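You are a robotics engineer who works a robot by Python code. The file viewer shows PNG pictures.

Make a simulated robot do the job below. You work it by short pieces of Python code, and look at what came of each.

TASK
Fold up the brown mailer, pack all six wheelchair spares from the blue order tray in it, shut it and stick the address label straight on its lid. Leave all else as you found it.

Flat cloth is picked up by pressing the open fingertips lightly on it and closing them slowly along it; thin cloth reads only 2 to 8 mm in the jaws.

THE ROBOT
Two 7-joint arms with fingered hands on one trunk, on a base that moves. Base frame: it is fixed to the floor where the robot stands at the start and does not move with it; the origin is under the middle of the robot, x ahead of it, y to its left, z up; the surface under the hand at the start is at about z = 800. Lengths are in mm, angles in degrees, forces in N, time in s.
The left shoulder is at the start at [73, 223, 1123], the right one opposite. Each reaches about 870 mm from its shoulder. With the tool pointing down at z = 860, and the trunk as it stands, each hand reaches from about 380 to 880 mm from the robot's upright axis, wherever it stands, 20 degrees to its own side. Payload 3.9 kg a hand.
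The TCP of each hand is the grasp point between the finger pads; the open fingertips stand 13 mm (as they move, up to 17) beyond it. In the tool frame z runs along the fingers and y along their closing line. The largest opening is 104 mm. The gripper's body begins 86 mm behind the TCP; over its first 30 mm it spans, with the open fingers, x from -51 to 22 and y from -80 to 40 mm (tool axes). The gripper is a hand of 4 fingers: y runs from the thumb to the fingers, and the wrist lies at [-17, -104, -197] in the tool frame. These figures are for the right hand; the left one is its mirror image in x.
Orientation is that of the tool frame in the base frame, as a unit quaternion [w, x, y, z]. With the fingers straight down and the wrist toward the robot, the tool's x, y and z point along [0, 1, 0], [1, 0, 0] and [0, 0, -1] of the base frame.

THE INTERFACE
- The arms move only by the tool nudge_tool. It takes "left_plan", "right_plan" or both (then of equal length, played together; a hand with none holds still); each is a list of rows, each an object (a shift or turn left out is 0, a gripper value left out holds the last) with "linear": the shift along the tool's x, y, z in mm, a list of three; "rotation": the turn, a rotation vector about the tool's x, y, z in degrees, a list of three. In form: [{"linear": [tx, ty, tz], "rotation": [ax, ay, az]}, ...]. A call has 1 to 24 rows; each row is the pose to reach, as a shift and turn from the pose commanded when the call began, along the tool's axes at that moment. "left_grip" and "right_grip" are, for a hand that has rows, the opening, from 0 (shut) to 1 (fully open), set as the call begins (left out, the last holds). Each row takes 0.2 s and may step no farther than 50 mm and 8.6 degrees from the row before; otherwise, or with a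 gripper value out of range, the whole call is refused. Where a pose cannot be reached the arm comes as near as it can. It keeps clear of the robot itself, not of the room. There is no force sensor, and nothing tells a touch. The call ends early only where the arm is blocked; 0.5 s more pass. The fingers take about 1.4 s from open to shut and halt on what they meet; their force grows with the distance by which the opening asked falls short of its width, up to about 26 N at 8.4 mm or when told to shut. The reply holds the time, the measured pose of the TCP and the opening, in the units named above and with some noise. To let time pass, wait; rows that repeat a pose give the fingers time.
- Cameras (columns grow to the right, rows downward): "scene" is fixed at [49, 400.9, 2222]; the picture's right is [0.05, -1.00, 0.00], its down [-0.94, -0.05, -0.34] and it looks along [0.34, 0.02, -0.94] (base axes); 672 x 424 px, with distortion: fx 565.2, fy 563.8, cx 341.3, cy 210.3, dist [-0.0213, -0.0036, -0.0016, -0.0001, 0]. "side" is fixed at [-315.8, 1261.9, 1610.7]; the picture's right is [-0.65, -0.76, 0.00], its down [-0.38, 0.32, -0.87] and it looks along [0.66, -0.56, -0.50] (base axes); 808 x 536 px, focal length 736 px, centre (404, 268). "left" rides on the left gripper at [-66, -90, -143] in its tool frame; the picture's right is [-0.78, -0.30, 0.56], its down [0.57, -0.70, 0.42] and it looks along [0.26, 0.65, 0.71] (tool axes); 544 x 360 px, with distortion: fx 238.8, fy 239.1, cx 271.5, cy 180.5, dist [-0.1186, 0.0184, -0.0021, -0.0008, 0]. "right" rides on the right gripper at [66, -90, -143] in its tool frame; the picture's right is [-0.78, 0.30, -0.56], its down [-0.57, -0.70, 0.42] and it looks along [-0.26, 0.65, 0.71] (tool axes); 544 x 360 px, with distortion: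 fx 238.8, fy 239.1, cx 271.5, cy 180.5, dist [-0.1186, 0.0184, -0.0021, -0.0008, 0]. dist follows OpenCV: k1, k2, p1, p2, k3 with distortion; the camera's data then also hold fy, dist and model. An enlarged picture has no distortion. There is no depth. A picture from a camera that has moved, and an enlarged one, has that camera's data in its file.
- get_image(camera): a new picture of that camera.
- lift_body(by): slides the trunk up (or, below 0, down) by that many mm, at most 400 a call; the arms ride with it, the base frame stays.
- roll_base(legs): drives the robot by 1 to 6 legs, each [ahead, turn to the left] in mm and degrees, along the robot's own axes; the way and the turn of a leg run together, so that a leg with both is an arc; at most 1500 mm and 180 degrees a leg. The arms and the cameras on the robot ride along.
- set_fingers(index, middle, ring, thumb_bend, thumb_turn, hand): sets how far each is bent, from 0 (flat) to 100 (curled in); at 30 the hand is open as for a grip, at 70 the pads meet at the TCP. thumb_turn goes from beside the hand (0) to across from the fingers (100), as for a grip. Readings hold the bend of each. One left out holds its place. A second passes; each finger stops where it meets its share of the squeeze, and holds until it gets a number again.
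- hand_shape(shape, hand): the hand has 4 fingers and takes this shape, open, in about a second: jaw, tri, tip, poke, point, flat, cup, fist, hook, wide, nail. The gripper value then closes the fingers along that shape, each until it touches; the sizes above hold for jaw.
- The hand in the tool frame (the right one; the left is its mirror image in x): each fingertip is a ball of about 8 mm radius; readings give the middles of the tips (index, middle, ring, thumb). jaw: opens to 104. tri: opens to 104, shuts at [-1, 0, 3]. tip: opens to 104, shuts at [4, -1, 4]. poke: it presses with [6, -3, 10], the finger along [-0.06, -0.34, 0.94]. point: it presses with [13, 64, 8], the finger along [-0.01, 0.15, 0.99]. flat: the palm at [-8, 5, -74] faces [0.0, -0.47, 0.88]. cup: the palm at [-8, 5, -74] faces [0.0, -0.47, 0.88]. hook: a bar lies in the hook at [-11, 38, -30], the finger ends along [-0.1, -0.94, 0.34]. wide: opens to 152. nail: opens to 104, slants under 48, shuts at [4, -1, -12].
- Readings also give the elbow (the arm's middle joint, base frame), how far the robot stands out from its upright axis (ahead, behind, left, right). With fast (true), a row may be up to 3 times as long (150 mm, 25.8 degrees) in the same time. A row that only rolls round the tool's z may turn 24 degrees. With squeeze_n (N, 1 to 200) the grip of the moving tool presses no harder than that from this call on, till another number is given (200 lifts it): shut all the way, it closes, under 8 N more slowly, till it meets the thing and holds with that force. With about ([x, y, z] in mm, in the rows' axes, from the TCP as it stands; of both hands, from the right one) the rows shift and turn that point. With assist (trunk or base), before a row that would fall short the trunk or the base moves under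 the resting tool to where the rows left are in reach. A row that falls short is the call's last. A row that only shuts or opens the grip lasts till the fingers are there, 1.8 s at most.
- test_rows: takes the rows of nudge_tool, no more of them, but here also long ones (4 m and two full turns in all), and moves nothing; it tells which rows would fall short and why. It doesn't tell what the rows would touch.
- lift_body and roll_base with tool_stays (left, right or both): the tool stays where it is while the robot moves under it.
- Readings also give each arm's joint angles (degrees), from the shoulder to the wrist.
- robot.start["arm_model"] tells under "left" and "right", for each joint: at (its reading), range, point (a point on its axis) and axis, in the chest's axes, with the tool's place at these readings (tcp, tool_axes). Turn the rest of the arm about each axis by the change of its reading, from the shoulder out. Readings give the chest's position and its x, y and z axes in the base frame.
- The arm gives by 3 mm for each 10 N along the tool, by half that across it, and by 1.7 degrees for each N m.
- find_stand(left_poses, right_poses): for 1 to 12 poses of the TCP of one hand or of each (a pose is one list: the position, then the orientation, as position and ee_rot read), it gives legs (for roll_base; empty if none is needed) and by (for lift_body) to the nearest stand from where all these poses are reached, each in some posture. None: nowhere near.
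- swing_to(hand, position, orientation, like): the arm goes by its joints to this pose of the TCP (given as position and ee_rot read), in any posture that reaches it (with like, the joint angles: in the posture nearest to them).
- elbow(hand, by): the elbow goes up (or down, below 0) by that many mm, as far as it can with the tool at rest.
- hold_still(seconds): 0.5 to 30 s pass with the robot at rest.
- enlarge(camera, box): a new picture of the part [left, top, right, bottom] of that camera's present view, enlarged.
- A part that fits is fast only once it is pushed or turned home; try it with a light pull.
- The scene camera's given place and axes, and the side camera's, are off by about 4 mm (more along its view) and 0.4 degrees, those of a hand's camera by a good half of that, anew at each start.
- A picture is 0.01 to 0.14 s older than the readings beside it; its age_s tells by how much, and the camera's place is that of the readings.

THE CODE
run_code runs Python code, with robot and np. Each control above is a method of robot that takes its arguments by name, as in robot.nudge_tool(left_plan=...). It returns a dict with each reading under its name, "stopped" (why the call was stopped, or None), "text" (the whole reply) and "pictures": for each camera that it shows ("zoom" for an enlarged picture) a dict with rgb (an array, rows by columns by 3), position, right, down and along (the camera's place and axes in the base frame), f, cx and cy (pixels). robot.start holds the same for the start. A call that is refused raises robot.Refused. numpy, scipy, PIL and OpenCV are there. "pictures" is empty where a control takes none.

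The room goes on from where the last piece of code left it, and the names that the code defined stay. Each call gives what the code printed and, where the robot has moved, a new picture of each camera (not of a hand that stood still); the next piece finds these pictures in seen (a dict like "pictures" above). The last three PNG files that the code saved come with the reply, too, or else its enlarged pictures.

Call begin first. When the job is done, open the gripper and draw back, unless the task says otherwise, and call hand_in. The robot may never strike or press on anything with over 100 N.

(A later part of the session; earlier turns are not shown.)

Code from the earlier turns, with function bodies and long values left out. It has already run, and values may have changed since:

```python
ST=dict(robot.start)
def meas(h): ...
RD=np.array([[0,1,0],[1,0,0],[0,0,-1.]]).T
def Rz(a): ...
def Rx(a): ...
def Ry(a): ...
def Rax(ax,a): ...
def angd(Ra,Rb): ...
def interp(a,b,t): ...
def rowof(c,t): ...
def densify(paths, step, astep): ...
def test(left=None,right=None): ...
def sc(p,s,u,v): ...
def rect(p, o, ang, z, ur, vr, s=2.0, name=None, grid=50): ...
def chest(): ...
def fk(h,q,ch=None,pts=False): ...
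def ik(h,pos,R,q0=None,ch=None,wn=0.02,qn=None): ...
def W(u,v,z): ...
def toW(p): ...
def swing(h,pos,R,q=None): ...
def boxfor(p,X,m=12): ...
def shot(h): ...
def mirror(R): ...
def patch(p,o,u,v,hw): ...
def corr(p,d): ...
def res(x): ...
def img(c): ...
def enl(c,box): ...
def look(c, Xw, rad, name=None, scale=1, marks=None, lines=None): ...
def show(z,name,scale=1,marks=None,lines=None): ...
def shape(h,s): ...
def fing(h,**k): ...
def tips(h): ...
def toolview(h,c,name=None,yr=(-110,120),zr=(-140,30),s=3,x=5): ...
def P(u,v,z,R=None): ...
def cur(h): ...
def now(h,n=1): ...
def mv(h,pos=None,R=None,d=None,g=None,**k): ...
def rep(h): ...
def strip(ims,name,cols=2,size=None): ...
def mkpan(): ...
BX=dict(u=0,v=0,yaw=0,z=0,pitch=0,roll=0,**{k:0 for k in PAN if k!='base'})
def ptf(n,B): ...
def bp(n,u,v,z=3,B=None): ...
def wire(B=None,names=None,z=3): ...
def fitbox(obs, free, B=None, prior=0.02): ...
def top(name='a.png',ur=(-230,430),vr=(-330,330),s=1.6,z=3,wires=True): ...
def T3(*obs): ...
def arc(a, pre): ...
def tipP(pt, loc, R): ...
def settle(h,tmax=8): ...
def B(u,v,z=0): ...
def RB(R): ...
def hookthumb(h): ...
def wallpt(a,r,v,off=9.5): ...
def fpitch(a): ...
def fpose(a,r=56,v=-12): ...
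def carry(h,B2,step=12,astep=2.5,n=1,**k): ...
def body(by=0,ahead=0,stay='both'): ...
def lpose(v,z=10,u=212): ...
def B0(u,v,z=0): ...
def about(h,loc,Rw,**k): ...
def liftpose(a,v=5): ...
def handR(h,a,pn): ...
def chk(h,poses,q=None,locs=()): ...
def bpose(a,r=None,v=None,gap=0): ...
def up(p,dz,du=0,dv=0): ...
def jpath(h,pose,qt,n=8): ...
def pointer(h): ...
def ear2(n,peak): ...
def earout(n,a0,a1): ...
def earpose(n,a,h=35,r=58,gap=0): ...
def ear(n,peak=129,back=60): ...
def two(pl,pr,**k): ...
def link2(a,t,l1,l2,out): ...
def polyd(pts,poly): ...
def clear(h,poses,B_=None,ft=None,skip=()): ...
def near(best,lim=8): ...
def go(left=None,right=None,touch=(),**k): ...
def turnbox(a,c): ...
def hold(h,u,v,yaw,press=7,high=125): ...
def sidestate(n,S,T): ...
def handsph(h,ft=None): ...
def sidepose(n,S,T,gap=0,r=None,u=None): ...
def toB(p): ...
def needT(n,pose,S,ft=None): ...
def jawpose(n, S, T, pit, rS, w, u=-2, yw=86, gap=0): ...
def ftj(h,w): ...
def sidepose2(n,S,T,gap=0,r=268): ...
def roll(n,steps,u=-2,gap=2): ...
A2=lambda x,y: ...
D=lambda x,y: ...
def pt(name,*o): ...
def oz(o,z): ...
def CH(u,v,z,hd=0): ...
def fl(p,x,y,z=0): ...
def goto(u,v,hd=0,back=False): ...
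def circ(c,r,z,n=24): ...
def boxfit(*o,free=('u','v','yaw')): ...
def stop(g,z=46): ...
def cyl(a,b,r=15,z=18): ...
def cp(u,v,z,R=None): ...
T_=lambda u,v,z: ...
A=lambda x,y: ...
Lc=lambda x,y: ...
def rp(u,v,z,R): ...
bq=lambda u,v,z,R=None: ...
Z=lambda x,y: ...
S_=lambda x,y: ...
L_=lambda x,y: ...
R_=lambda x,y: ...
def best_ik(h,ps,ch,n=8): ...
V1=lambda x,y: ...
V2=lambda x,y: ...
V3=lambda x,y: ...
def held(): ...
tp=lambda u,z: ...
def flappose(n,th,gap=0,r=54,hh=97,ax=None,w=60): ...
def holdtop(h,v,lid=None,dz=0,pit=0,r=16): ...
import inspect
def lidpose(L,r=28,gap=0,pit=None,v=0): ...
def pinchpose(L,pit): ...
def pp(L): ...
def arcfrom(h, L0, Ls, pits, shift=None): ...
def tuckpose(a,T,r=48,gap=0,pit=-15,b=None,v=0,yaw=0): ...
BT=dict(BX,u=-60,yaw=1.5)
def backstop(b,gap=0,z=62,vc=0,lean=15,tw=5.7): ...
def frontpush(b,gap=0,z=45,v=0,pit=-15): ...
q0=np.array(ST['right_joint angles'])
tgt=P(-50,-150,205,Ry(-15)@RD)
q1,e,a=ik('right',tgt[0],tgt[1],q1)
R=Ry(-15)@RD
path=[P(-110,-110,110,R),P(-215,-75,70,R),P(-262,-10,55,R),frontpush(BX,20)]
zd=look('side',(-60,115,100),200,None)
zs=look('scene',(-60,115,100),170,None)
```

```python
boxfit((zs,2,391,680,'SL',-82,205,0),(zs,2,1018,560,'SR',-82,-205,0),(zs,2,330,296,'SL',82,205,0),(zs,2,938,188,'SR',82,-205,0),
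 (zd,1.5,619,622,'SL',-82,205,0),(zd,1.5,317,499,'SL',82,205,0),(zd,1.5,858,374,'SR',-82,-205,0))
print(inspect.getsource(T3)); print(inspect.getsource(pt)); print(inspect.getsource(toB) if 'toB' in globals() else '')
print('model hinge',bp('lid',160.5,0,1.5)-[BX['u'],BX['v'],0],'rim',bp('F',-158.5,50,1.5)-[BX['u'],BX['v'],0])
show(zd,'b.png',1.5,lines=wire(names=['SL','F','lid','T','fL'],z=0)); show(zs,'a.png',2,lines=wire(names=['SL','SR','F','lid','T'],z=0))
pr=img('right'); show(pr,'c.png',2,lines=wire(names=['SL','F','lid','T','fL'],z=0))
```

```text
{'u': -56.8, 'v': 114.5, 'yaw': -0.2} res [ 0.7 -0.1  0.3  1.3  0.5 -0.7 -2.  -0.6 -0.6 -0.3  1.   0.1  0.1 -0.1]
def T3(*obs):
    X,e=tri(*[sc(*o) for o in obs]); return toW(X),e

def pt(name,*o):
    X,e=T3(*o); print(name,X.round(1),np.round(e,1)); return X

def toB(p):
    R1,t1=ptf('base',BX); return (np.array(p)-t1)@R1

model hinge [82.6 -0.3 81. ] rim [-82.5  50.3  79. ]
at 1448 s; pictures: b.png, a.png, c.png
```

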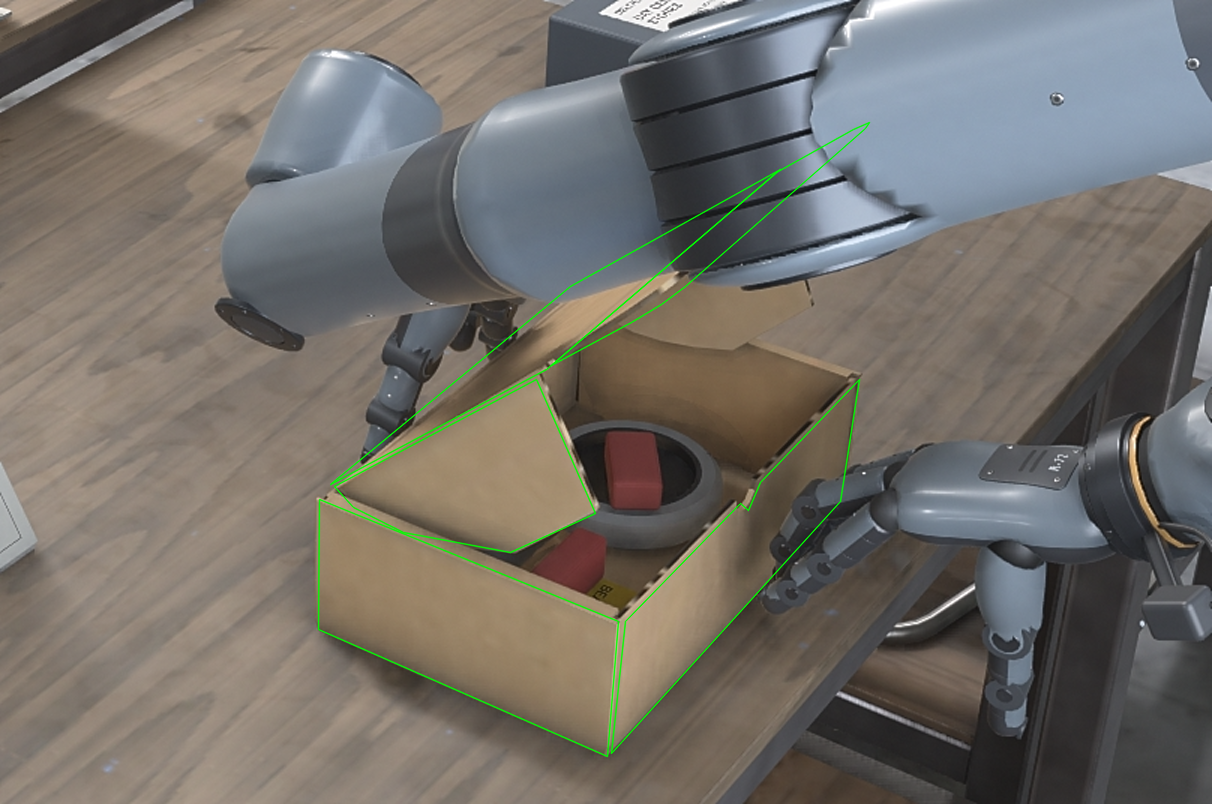

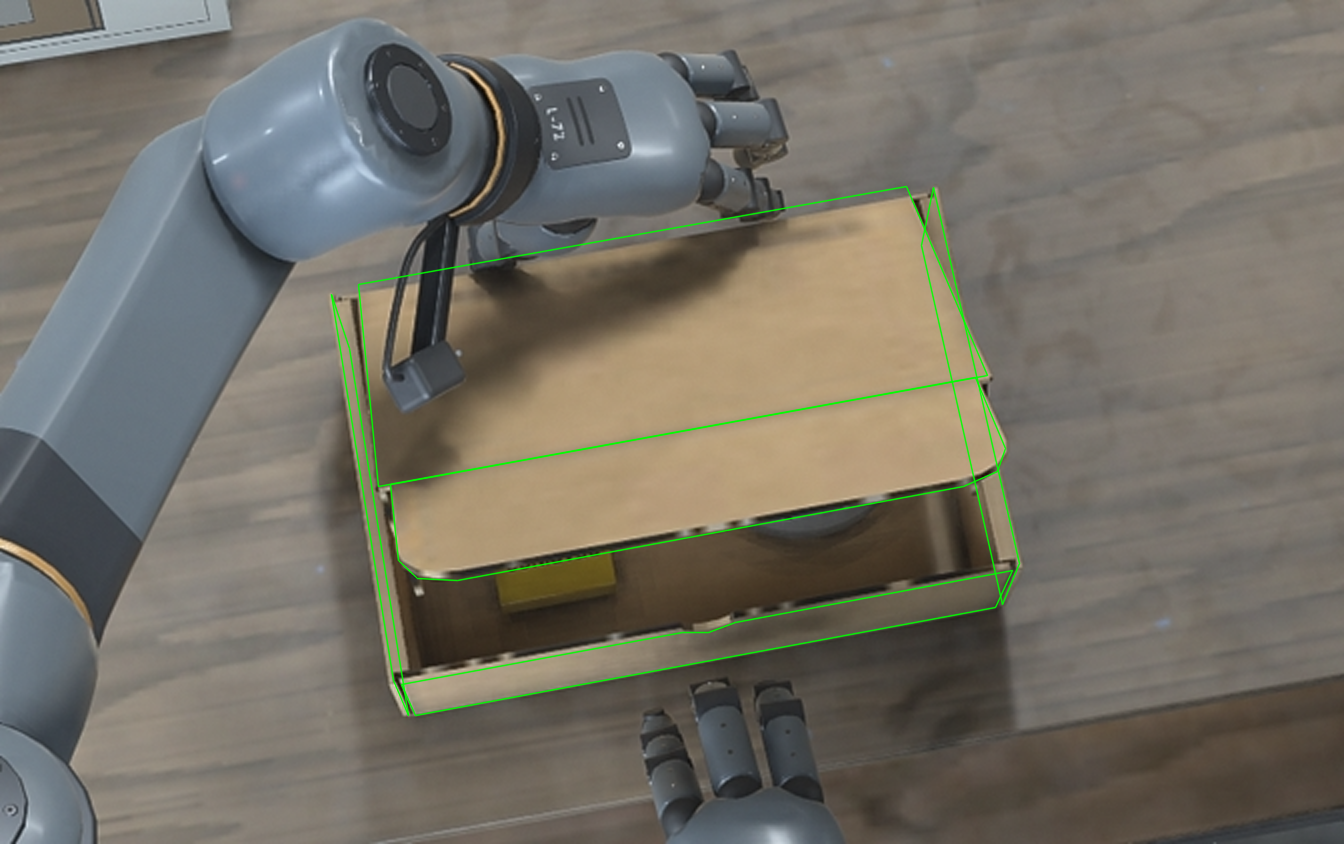

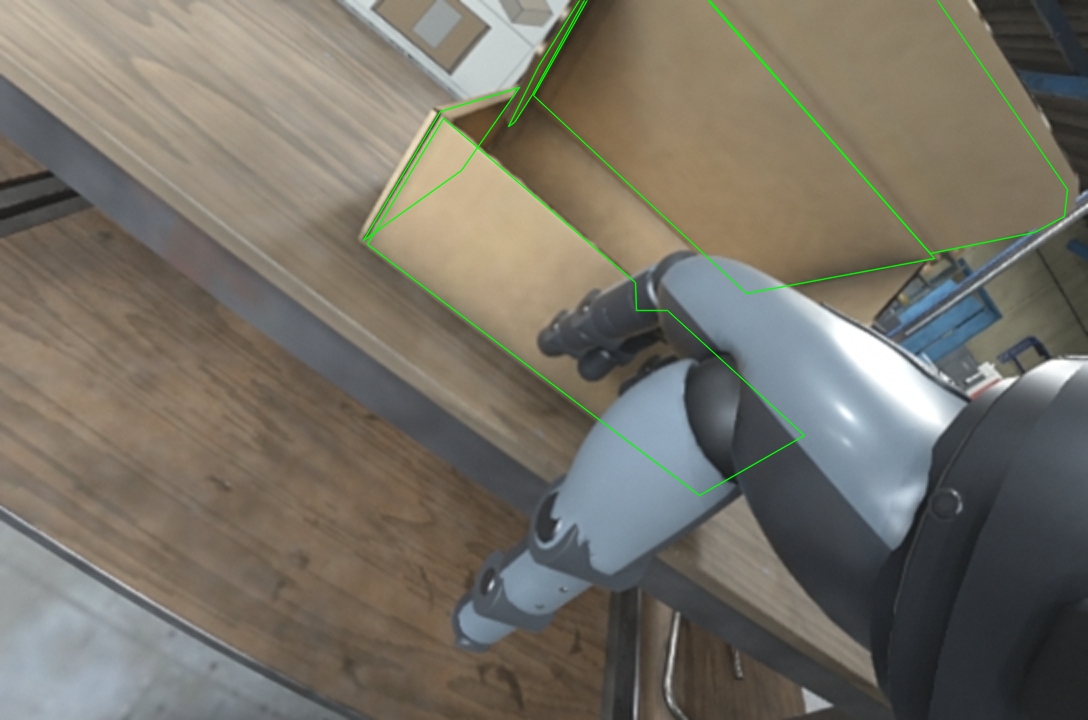

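```python
BX.update(B=90.5,F=90,yaw=0.2,lid=46.5,u=-57)
def tuckpose(a,T,r=48,gap=0,pit=-15,v=11):
    b=dict(BX,lid=89.5-a,T=T); pt=bp('T',318.5+r,v,-8-gap,b)
    return tipP(pt,[0.5,59.5,3.5],Rz(b['yaw'])@Ry(pit)@RD)
R=Ry(-15)@RD
path=[P(-245,125,120,R),P(-240,125,235,Ry(-8)@RD),P(-205,125,268,Ry(-5)@RD),tuckpose(43,0,gap=22,pit=-3),tuckpose(43,0,gap=6,pit=-3)]
chk('right',path)
go(right=path,quiet=True); rep('right')
path=[tuckpose(a,T,pit=p) for a,T,p in ((40,0,-3),(30,3,-6),(20,6,-9),(10,8,-12),(3,8,-15))]
go(right=path,touch=('T','lid'),step=8,quiet=True); BX.update(lid=86.5,T=8); rep('right'); rep('left')
zd=look('side',(-90,115,70),150,None); show(zd,'b.png',1.5,lines=wire(names=['lid','T'],z=0))
zs=look('scene',(-60,115,100),170,None); show(zs,'a.png',2)
```

```text
[ 17.  26. -90. 116. -36. -97.  97.] e0/0 wr [-397.  108.  283.] el [-384. -236.  269.] cam [-369.  191.  235.] []
[  17.   19.  -79.  132.  -27. -112.   78.] e0/0 wr [-371.  108.  415.] el [-379. -200.  261.] cam [-349.  191.  364.] []
[  13.   10.  -66.  130.  -27. -112.   63.] e0/0 wr [-326.  108.  455.] el [-400. -159.  249.] cam [-307.  191.  403.] []
[  14.   10.  -60.  125.  -21. -106.   61.] e0/0 wr [-280.  108.  436.] el [-393. -163.  252.] cam [-263.  190.  383.] []
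[  12.   12.  -62.  125.  -23. -105.   63.] e0/0 wr [-291.  107.  424.] el [-402. -169.  250.] cam [-274.  190.  371.] []
right W [-177.2  124.8  230.8] err [-0.8  0.2 -2.4] rot [ 0.2 -0.2  0.1] w 103.0 b [31.0, 30.0, 30.0, 30.0, 98.0] q [  80.   40. -102.  137.   31.  -94.  127.]
right W [-240.7  124.2   82.6] err [ 0.8 -0.1  0.1] rot [0.2 0.1 0. ] w 100.4 b [31.0, 30.0, 30.0, 30.0, 98.0] q [  66.   18. -126.  117.    7. -103.  146.]
left W [ 39.7 115.8  70. ] err [ 0.  -0.6  0.3] rot [-0.1 -0.1 -0.1] w 97.3 b [30.0, 30.0, 30.0, 30.0, 98.0] q [ 62.  26. -90.  43. -45.  40.  89.]
at 1461 s; pictures: scene, right, side, b.png, a.png
```

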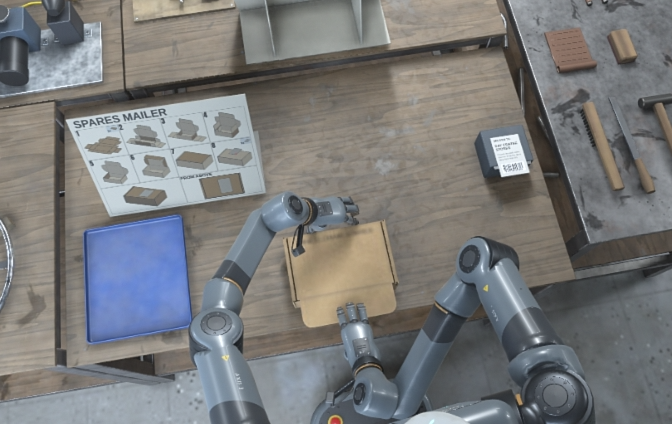

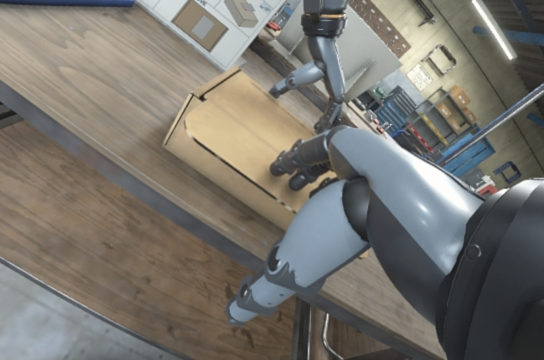

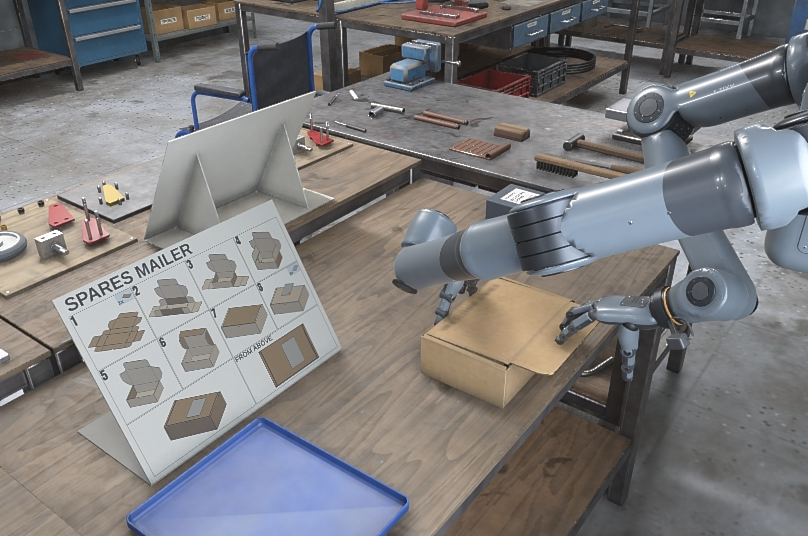

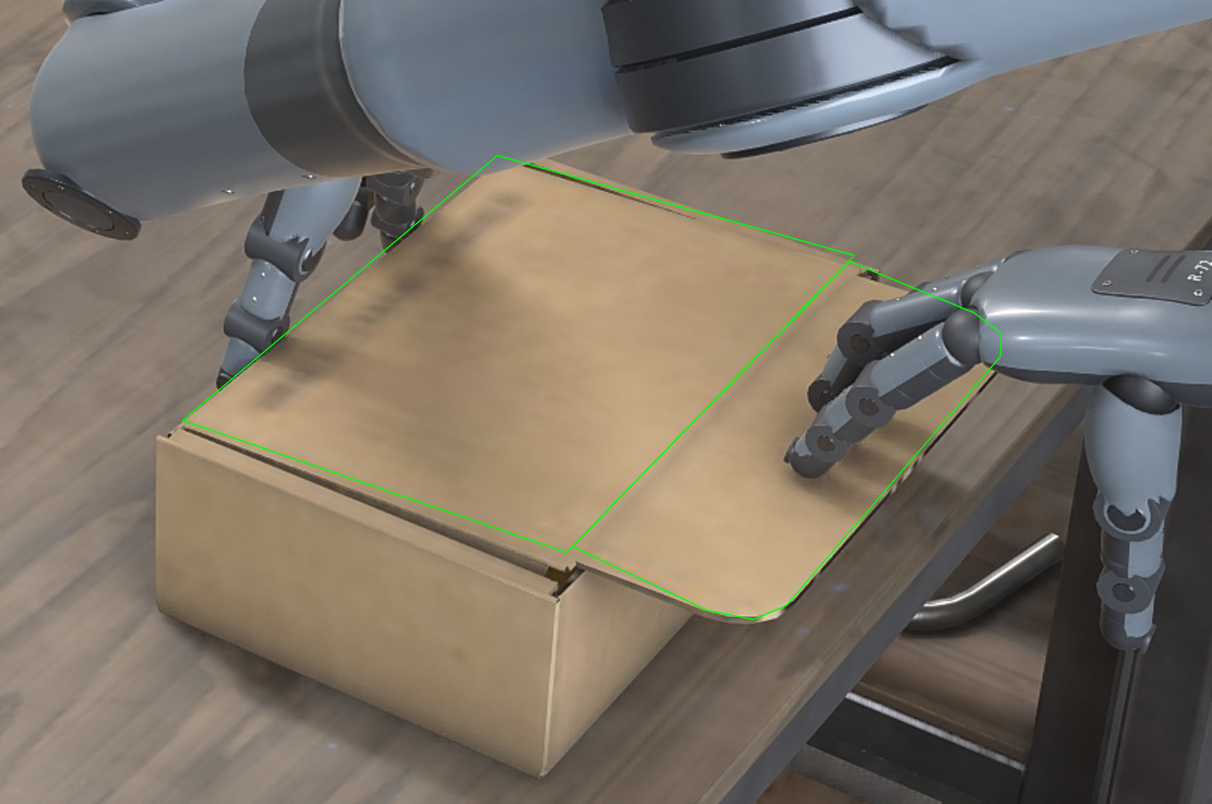

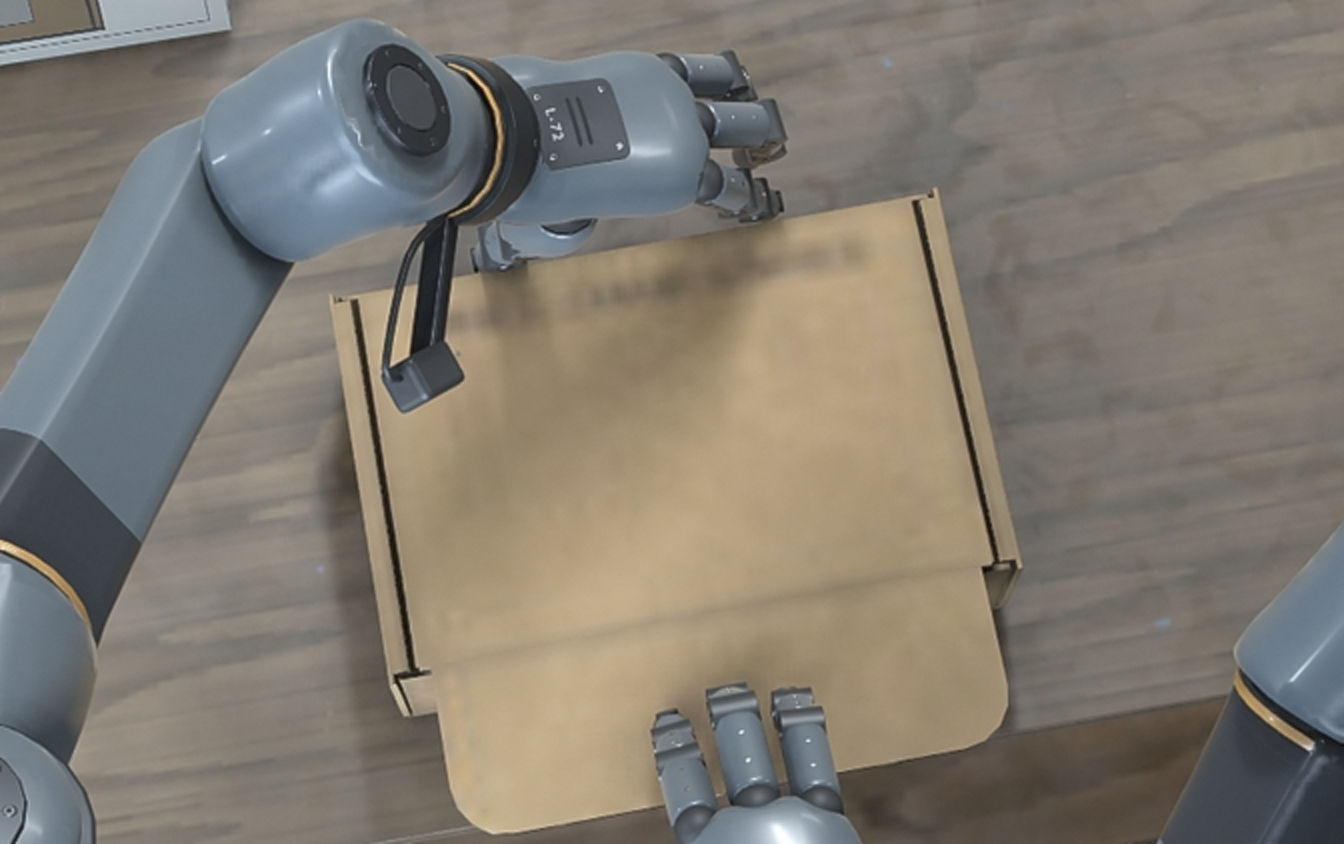

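```python
seq=[(2,18),(2,30),(2,42),(3,55),(4.5,63),(6,70)]
path=[tuckpose(a,T) for a,T in seq]
chk('right',path)
go(right=path,touch=('T','lid'),step=6,quiet=True); BX.update(lid=83.5,T=70); rep('right'); rep('left'); print(tips('right'))
zd=look('side',(-110,150,70),110,None); show(zd,'b.png',1.5,lines=wire(names=['lid','T','SL'],z=0))
zr=look('right',bp('T',350,100,0),70,None); show(zr,'c.png',2)
```

```text
[  65.   16. -127.  115.    7. -102.  147.] e0/0 wr [-394.  107.  233.] el [-208. -134.  403.] cam [-366.  190.  185.] []
[  65.   16. -128.  113.    7. -101.  147.] e0/0 wr [-392.  107.  223.] el [-210. -132.  399.] cam [-364.  190.  175.] []
[  64.   15. -128.  111.    6.  -99.  147.] e0/0 wr [-388.  107.  214.] el [-212. -132.  396.] cam [-360.  190.  166.] []
[  64.   15. -128.  109.    6.  -98.  147.] e0/0 wr [-382.  107.  208.] el [-212. -132.  396.] cam [-354.  190.  160.] []
[  64.   15. -128.  109.    6.  -97.  147.] e0/0 wr [-378.  107.  208.] el [-211. -133.  398.] cam [-350.  190.  160.] []
[  65.   16. -128.  109.    6.  -97.  147.] e0/0 wr [-374.  107.  209.] el [-209. -134.  400.] cam [-346.  190.  161.] []
right W [-226.3  123.4   52.3] err [-4.5 -1.   5.8] rot [ 0.1 -1.5 -0. ] w 99.1 b [31.0, 33.0, 30.0, 29.0, 98.0] q [  59.   18. -125.  109.    0. -100.  142.]
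left W [ 37.9 115.6  70.8] err [-1.8 -0.8  1.1] rot [-0.2 -0.2 -0.1] w 93.3 b [30.0, 30.0, 30.0, 40.0, 98.0] q [ 62.  25. -90.  43. -44.  41.  89.]
[[-168.9  135.    67. ]
 [-172.6  111.9   63.7]
 [-170.1   89.    68.4]
 [-283.5  123.1   34.1]]
at 1466 s; pictures: scene, right, left, side, b.png, c.png
```

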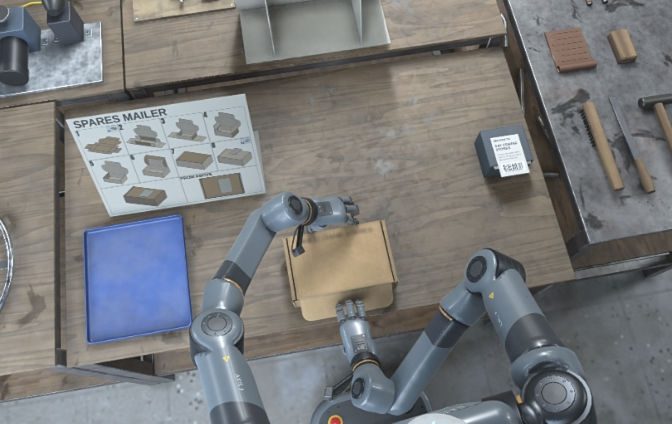

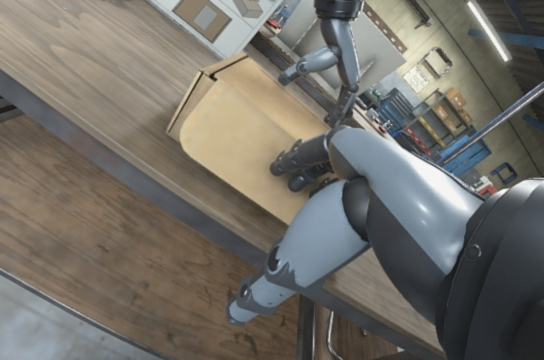

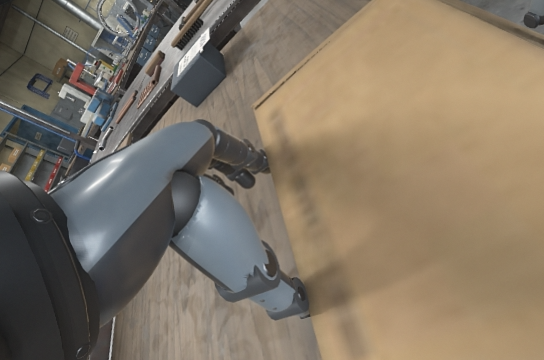

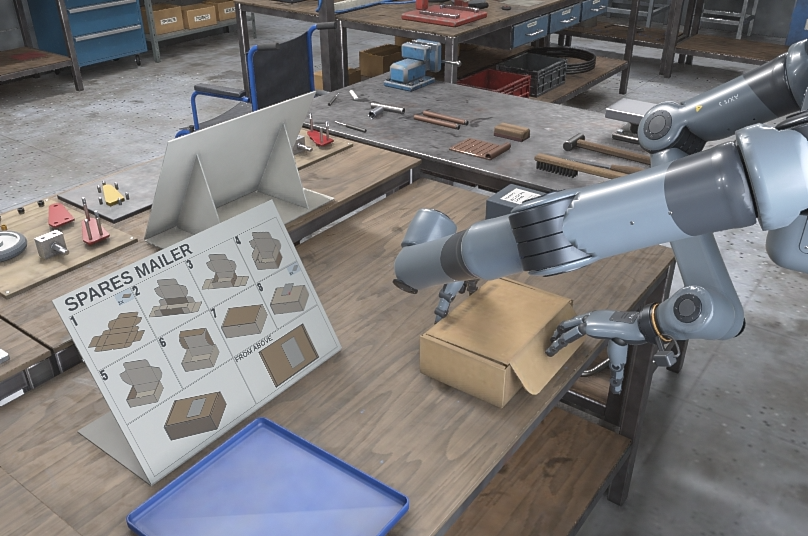

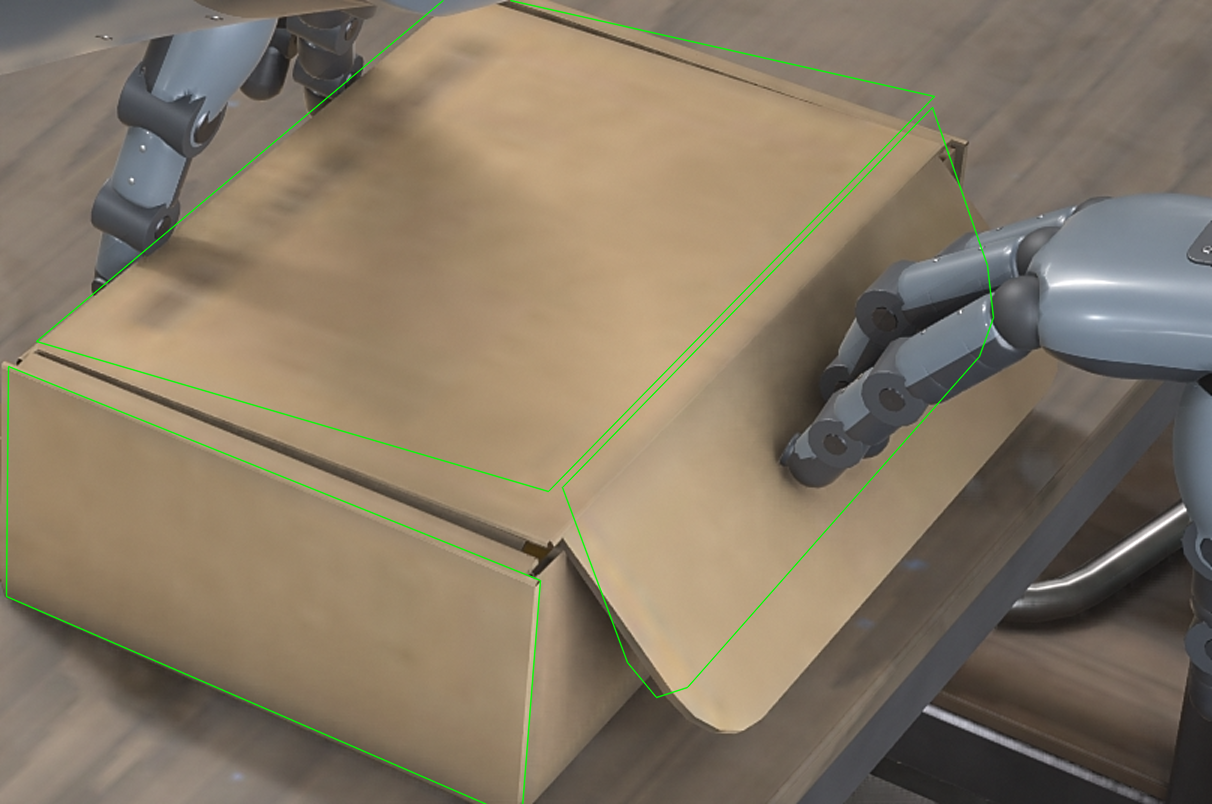

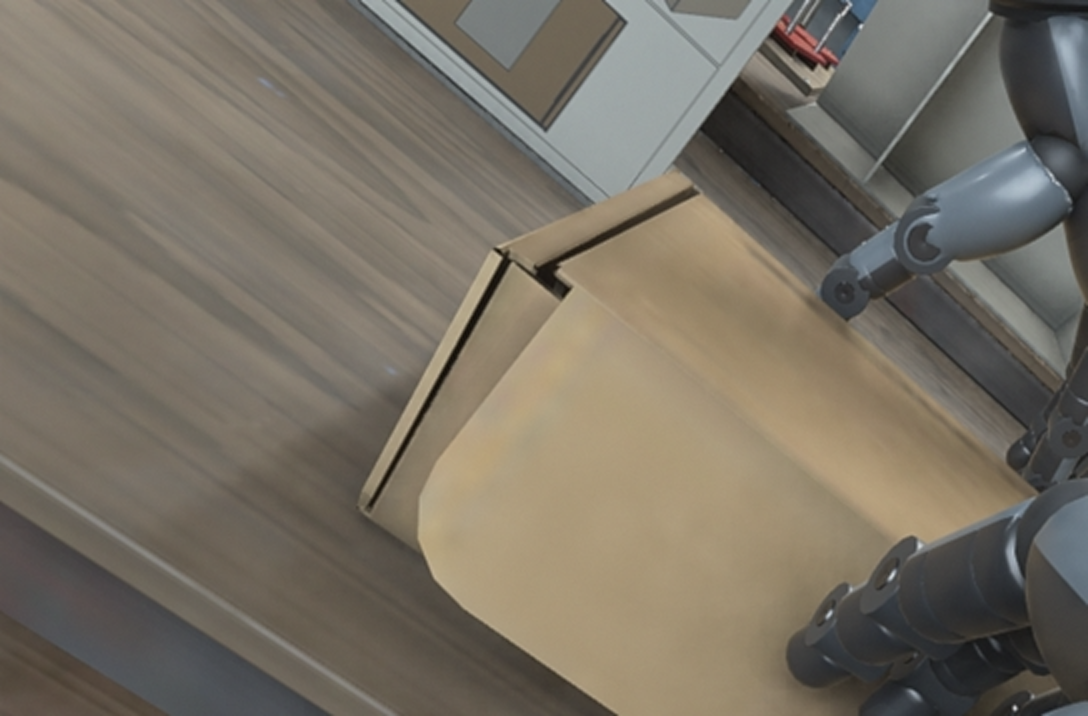

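```python
path=[tuckpose(2,50,r=42,gap=0),tuckpose(2,35,r=42),tuckpose(2,24,r=44),tuckpose(2,22,r=53),tuckpose(2,22,r=61)]
go(right=path,touch=('T','lid','F'),step=6,quiet=True); rep('right'); rep('left'); print(tips('right'))
BX.update(lid=87.5,T=22)
zd=look('side',(-110,150,70),110,None); show(zd,'b.png',1.5,lines=wire(names=['lid','T','SL'],z=0))
zs=look('scene',(-80,115,100),150,None); show(zs,'a.png',2,lines=wire(names=['T','SL','SR'],z=0))
```

```text
right W [-252.4  124.8   61.8] err [ 1.2  0.5 -0.8] rot [ 0.2 -0.   0.2] w 101.0 b [31.0, 30.0, 30.0, 29.0, 98.0] q [  58.   18. -125.  113.    1. -103.  142.]
left W [ 39.8 116.4  70.6] err [ 0.1 -0.   0.9] rot [ 0.  -0.1  0.2] w 104.1 b [30.0, 30.0, 30.0, 30.0, 98.0] q [ 62.  26. -90.  44. -45.  40.  89.]
[[-194.7  136.6   75. ]
 [-194.1  113.4   73.4]
 [-195.6   90.5   76.4]
 [-310.   124.3   45.1]]
at 1471 s; pictures: scene, right, left, side, b.png, a.png
```

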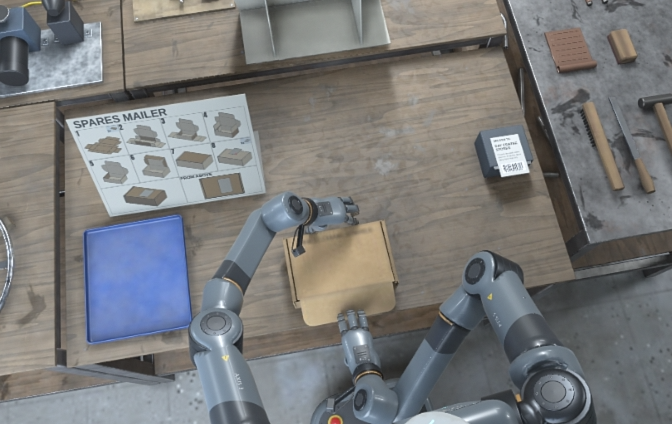

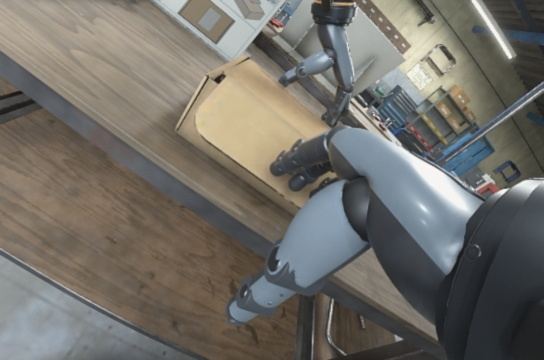

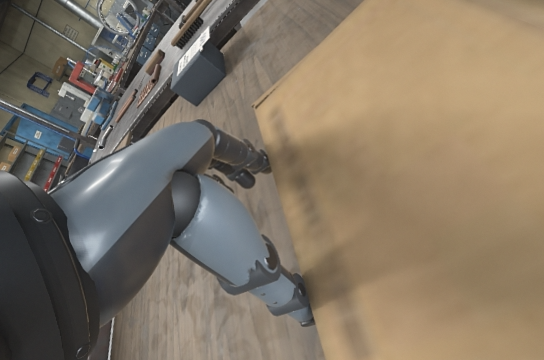

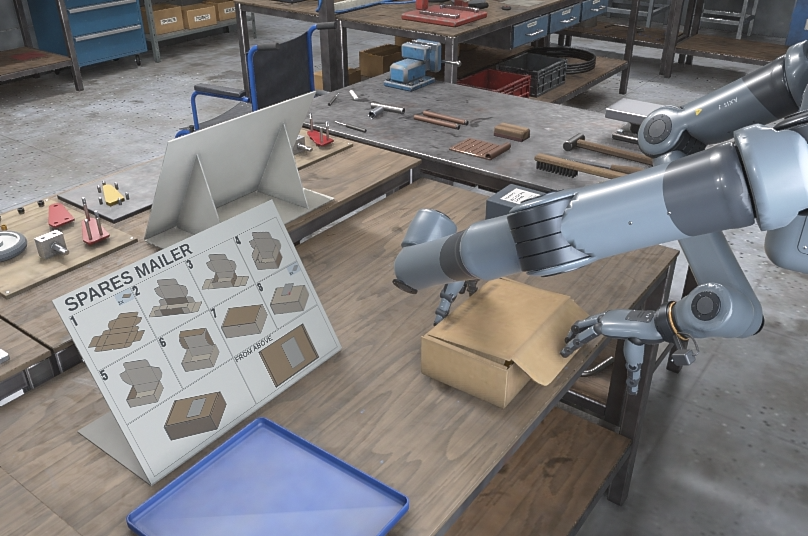

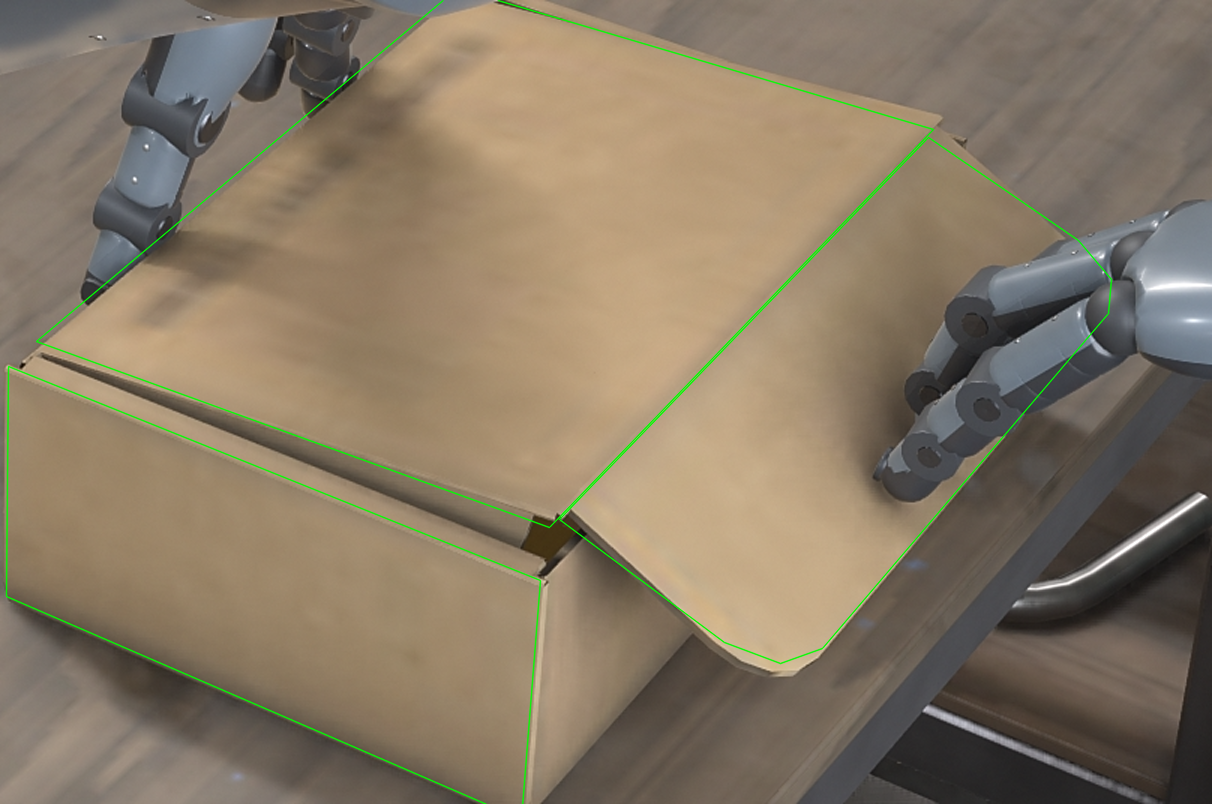

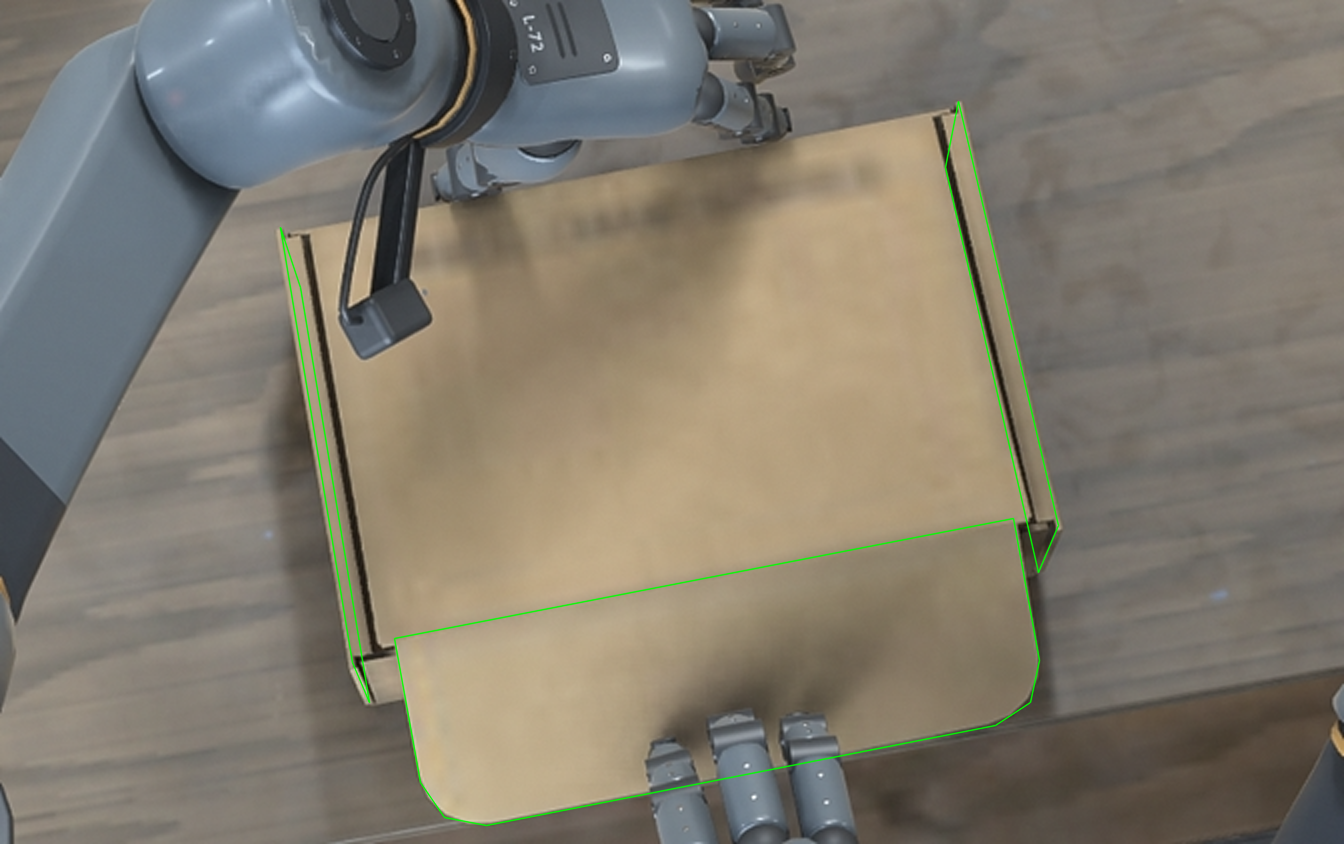

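```python
b=fitbox([(zd,1.5,572,511,'T',318.5,112,0),(zd,1.5,790,672,'T',384,106,0),(zd,1.5,941,117,'lid',318.5,-116.5,0),(zs,2,396,646,'T',318.5,112,0),(zs,2,1016,525,'T',318.5,-112,0),(zs,2,485,826,'T',389.5,92,0),
  (zd,1.5,543,582,'SL',-82,205,0),(zd,1.5,7,366,'SL',82,205,0),(zs,2,353,658,'SL',-82,205,0),(zs,2,1060,522,'SR',-82,-205,0),(zs,2,279,230,'SL',82,205,0),(zs,2,960,102,'SR',82,-205,0)],['u','v','yaw','B','lid','T'])
print(toB(bp('T',318.5,0,1.5,b)),toB(bp('lid',160.5,0,1.5,b)))
zr=look('right',bp('T',325,112,0),35,None); show(zr,'c.png',2,lines=wire(b,names=['T','F','lid'],z=0))
z2=look('scene',bp('T',320,112,0),30,None); show(z2,'a.png',2,lines=wire(b,names=['T','F','lid'],z=0))
z3=look('side',bp('T',325,112,0),45,None); show(z3,'b.png',1.5,lines=wire(b,names=['T','F','lid'],z=0))
```

```text
{'u': -56.8, 'v': 114.4, 'yaw': 0.3, 'B': 93.0, 'lid': 83.4, 'T': 29.0} res [ 0.2 -0.2 -1.5 -0.7  0.8  0.8 -0.2 -0.1  0.4 -0.4  1.1  0.8 -0.4 -0.5  0.3  0.1  0.1  1.5 -0.7  0.7  0.2 -0.9 -0.8 -0.8]
[-80.7  -0.3  90.6] [77.   0.1 80.9]
at 1471 s; pictures: c.png, a.png, b.png
```

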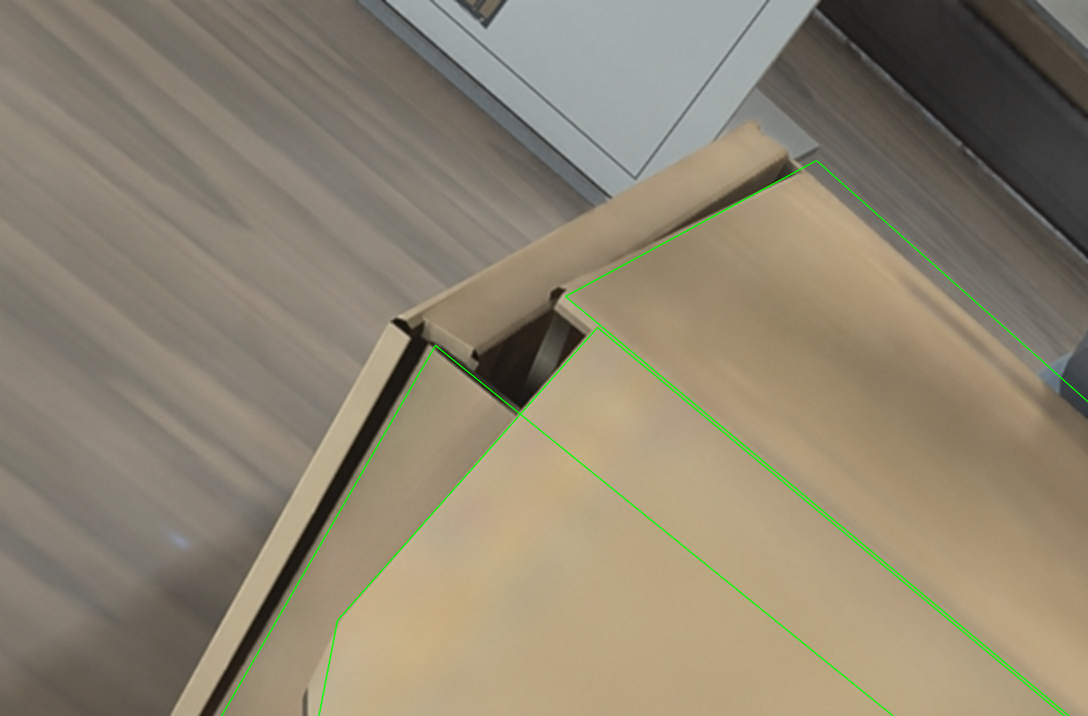

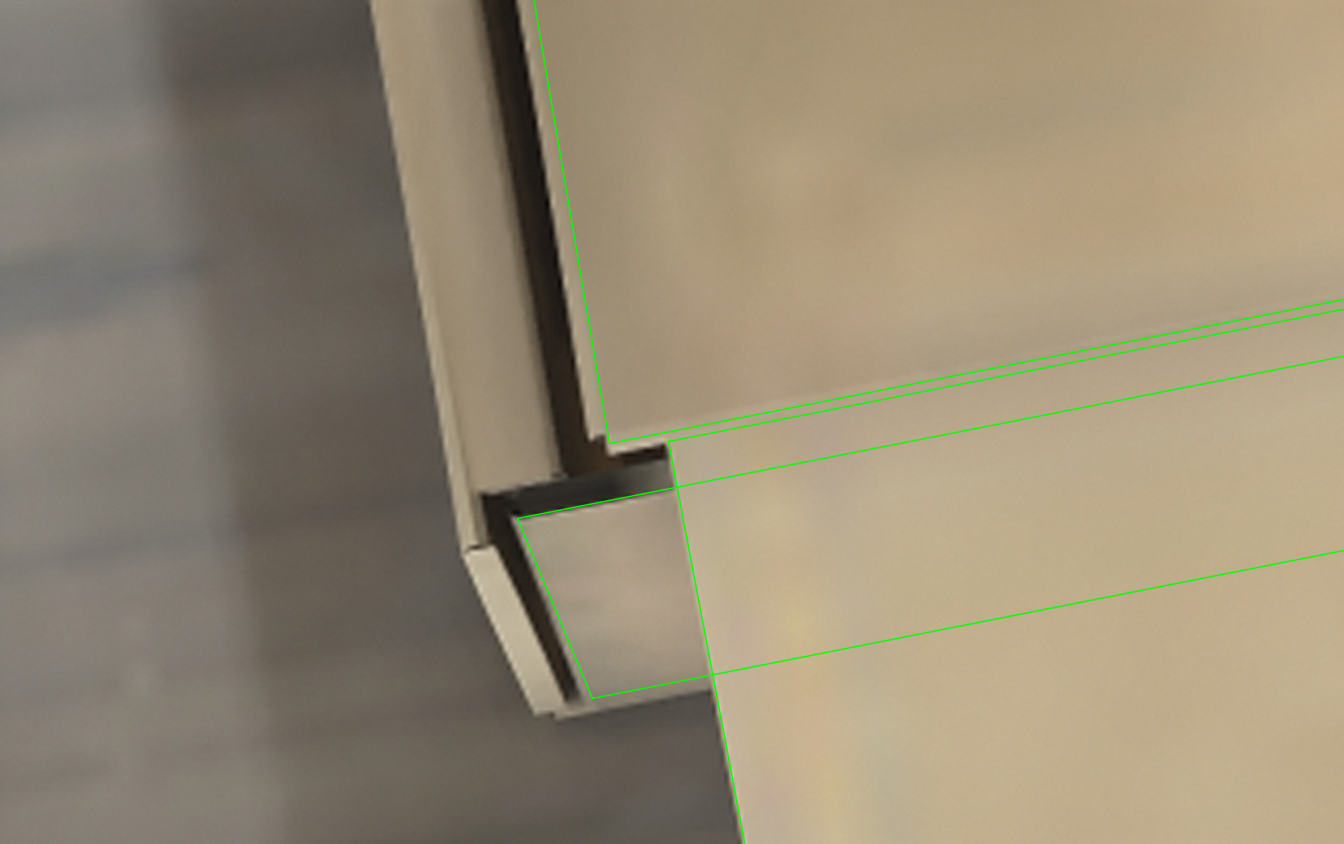

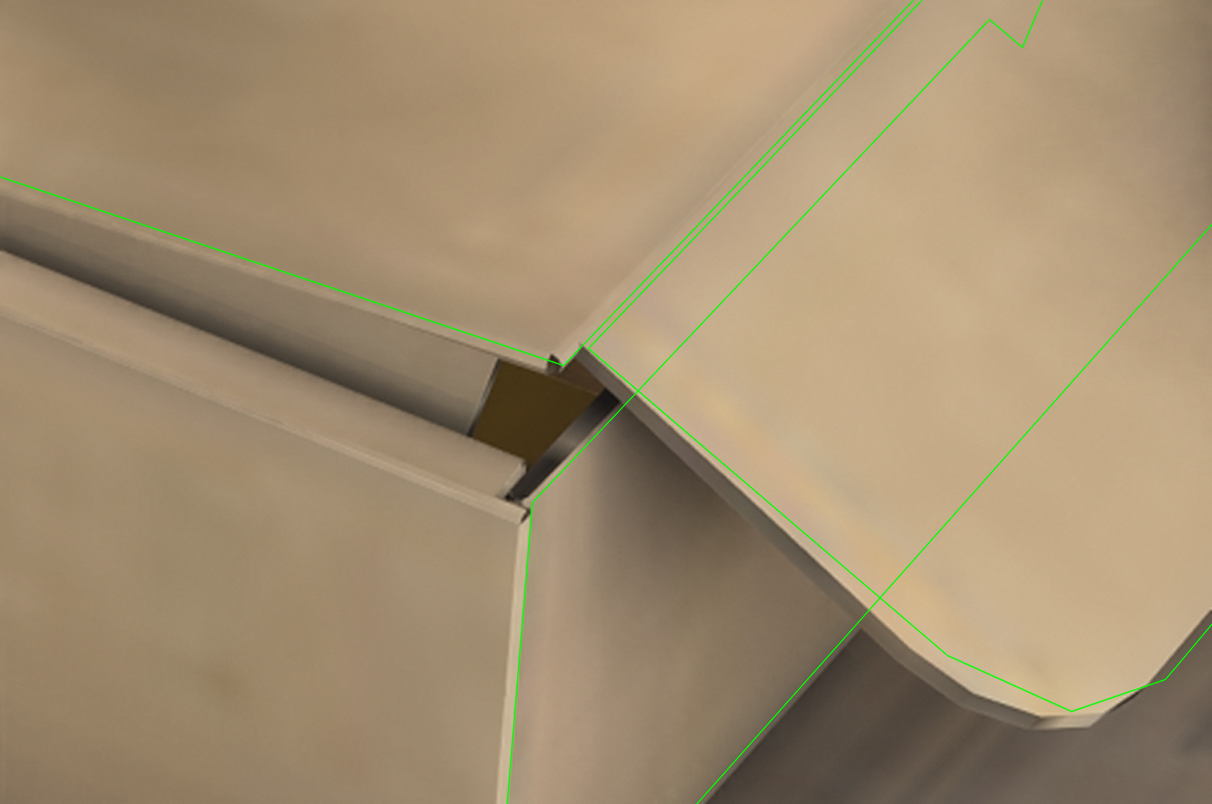

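```python
BX.update(b)
def tuckpose(a,T,r=48,gap=0,pit=-15,v=11):
    b=dict(BX,lid=180-BX['B']-a,T=T); pt=bp('T',318.5+r,v,-8-gap,b)
    return tipP(pt,[0.5,59.5,3.5],Rz(b['yaw'])@Ry(pit)@RD)
seq=[(3,29,61,0,-15),(1.5,40,60,-2,-18),(1.5,52,59,-4,-21),(2,62,58,-5,-24),(3.5,70,57,-5,-25),(6,78,56,-5,-25)]
path=[tuckpose(a,T,r,g,p) for a,T,r,g,p in seq]
chk('right',path,locs=[[0,60,4],[0,-60,1]])
go(right=path,touch=('T','lid','F'),step=5,quiet=True); BX.update(lid=81,T=78); rep('right'); rep('left'); print(tips('right'))
def tv():
    global zd,zr
    zd=look('side',(-120,170,85),90,None); show(zd,'b.png',1.5,lines=wire(names=['lid','T','SL'],z=0))
    zr=look('right',bp('T',350,100,0),65,None); show(zr,'c.png',2)
tv()
```

```text
[  58.   18. -125.  113.    1. -103.  142.] e0/0 wr [-407.  106.  222.] el [-227. -151.  371.] cam [-380.  189.  174.] [array([-196.,  124.,   71.]), array([-313.,  123.,   42.])]
[  57.   15. -127.  107.   -1. -103.  144.] e0/0 wr [-407.  106.  193.] el [-234. -144.  361.] cam [-378.  189.  147.] [array([-189.,  124.,   53.]), array([-304.,  123.,   19.])]
[  56.   14. -129.  102.   -3. -102.  145.] e0/0 wr [-405.  106.  171.] el [-238. -137.  355.] cam [-372.  189.  126.] [array([-179.,  124.,   43.]), array([-292.,  123.,    3.])]
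[  55.   12. -130.   98.   -4. -102.  146.] e0/0 wr [-402.  106.  154.] el [-242. -132.  350.] cam [-367.  189.  111.] [array([-170.,  124.,   38.]), array([-281.,  124.,   -8.])]
[  55.   12. -130.   97.   -4. -102.  146.] e0/0 wr [-398.  106.  152.] el [-241. -131.  351.] cam [-362.  189.  110.] [array([-164.,  124.,   40.]), array([-274.,  124.,   -8.])]
[  56.   13. -130.   98.   -4. -102.  146.] e0/0 wr [-392.  106.  158.] el [-238. -133.  356.] cam [-357.  189.  115.] [array([-158.,  124.,   45.]), array([-268.,  124.,   -3.])]
right W [-220.9  127.    26.3] err [-6.7  3.   2.7] rot [ 0.2 -0.7 -0.1] w 99.6 b [33.0, 35.0, 30.0, 30.0, 98.0] q [  45.   17. -121.   96.  -17. -101.  136.]
left W [ 42.  116.   72.1] err [ 2.3 -0.5  2.4] rot [-0.2 -0.2  0.3] w 104.1 b [30.0, 30.0, 30.0, 30.0, 99.0] q [ 62.  25. -90.  42. -44.  41.  89.]
[[-168.2  139.1   48.8]
 [-169.5  116.1   46.2]
 [-168.    92.5   51.2]
 [-274.4  126.7   -0.8]]
at 1475 s; pictures: scene, right, side, b.png, c.png
```

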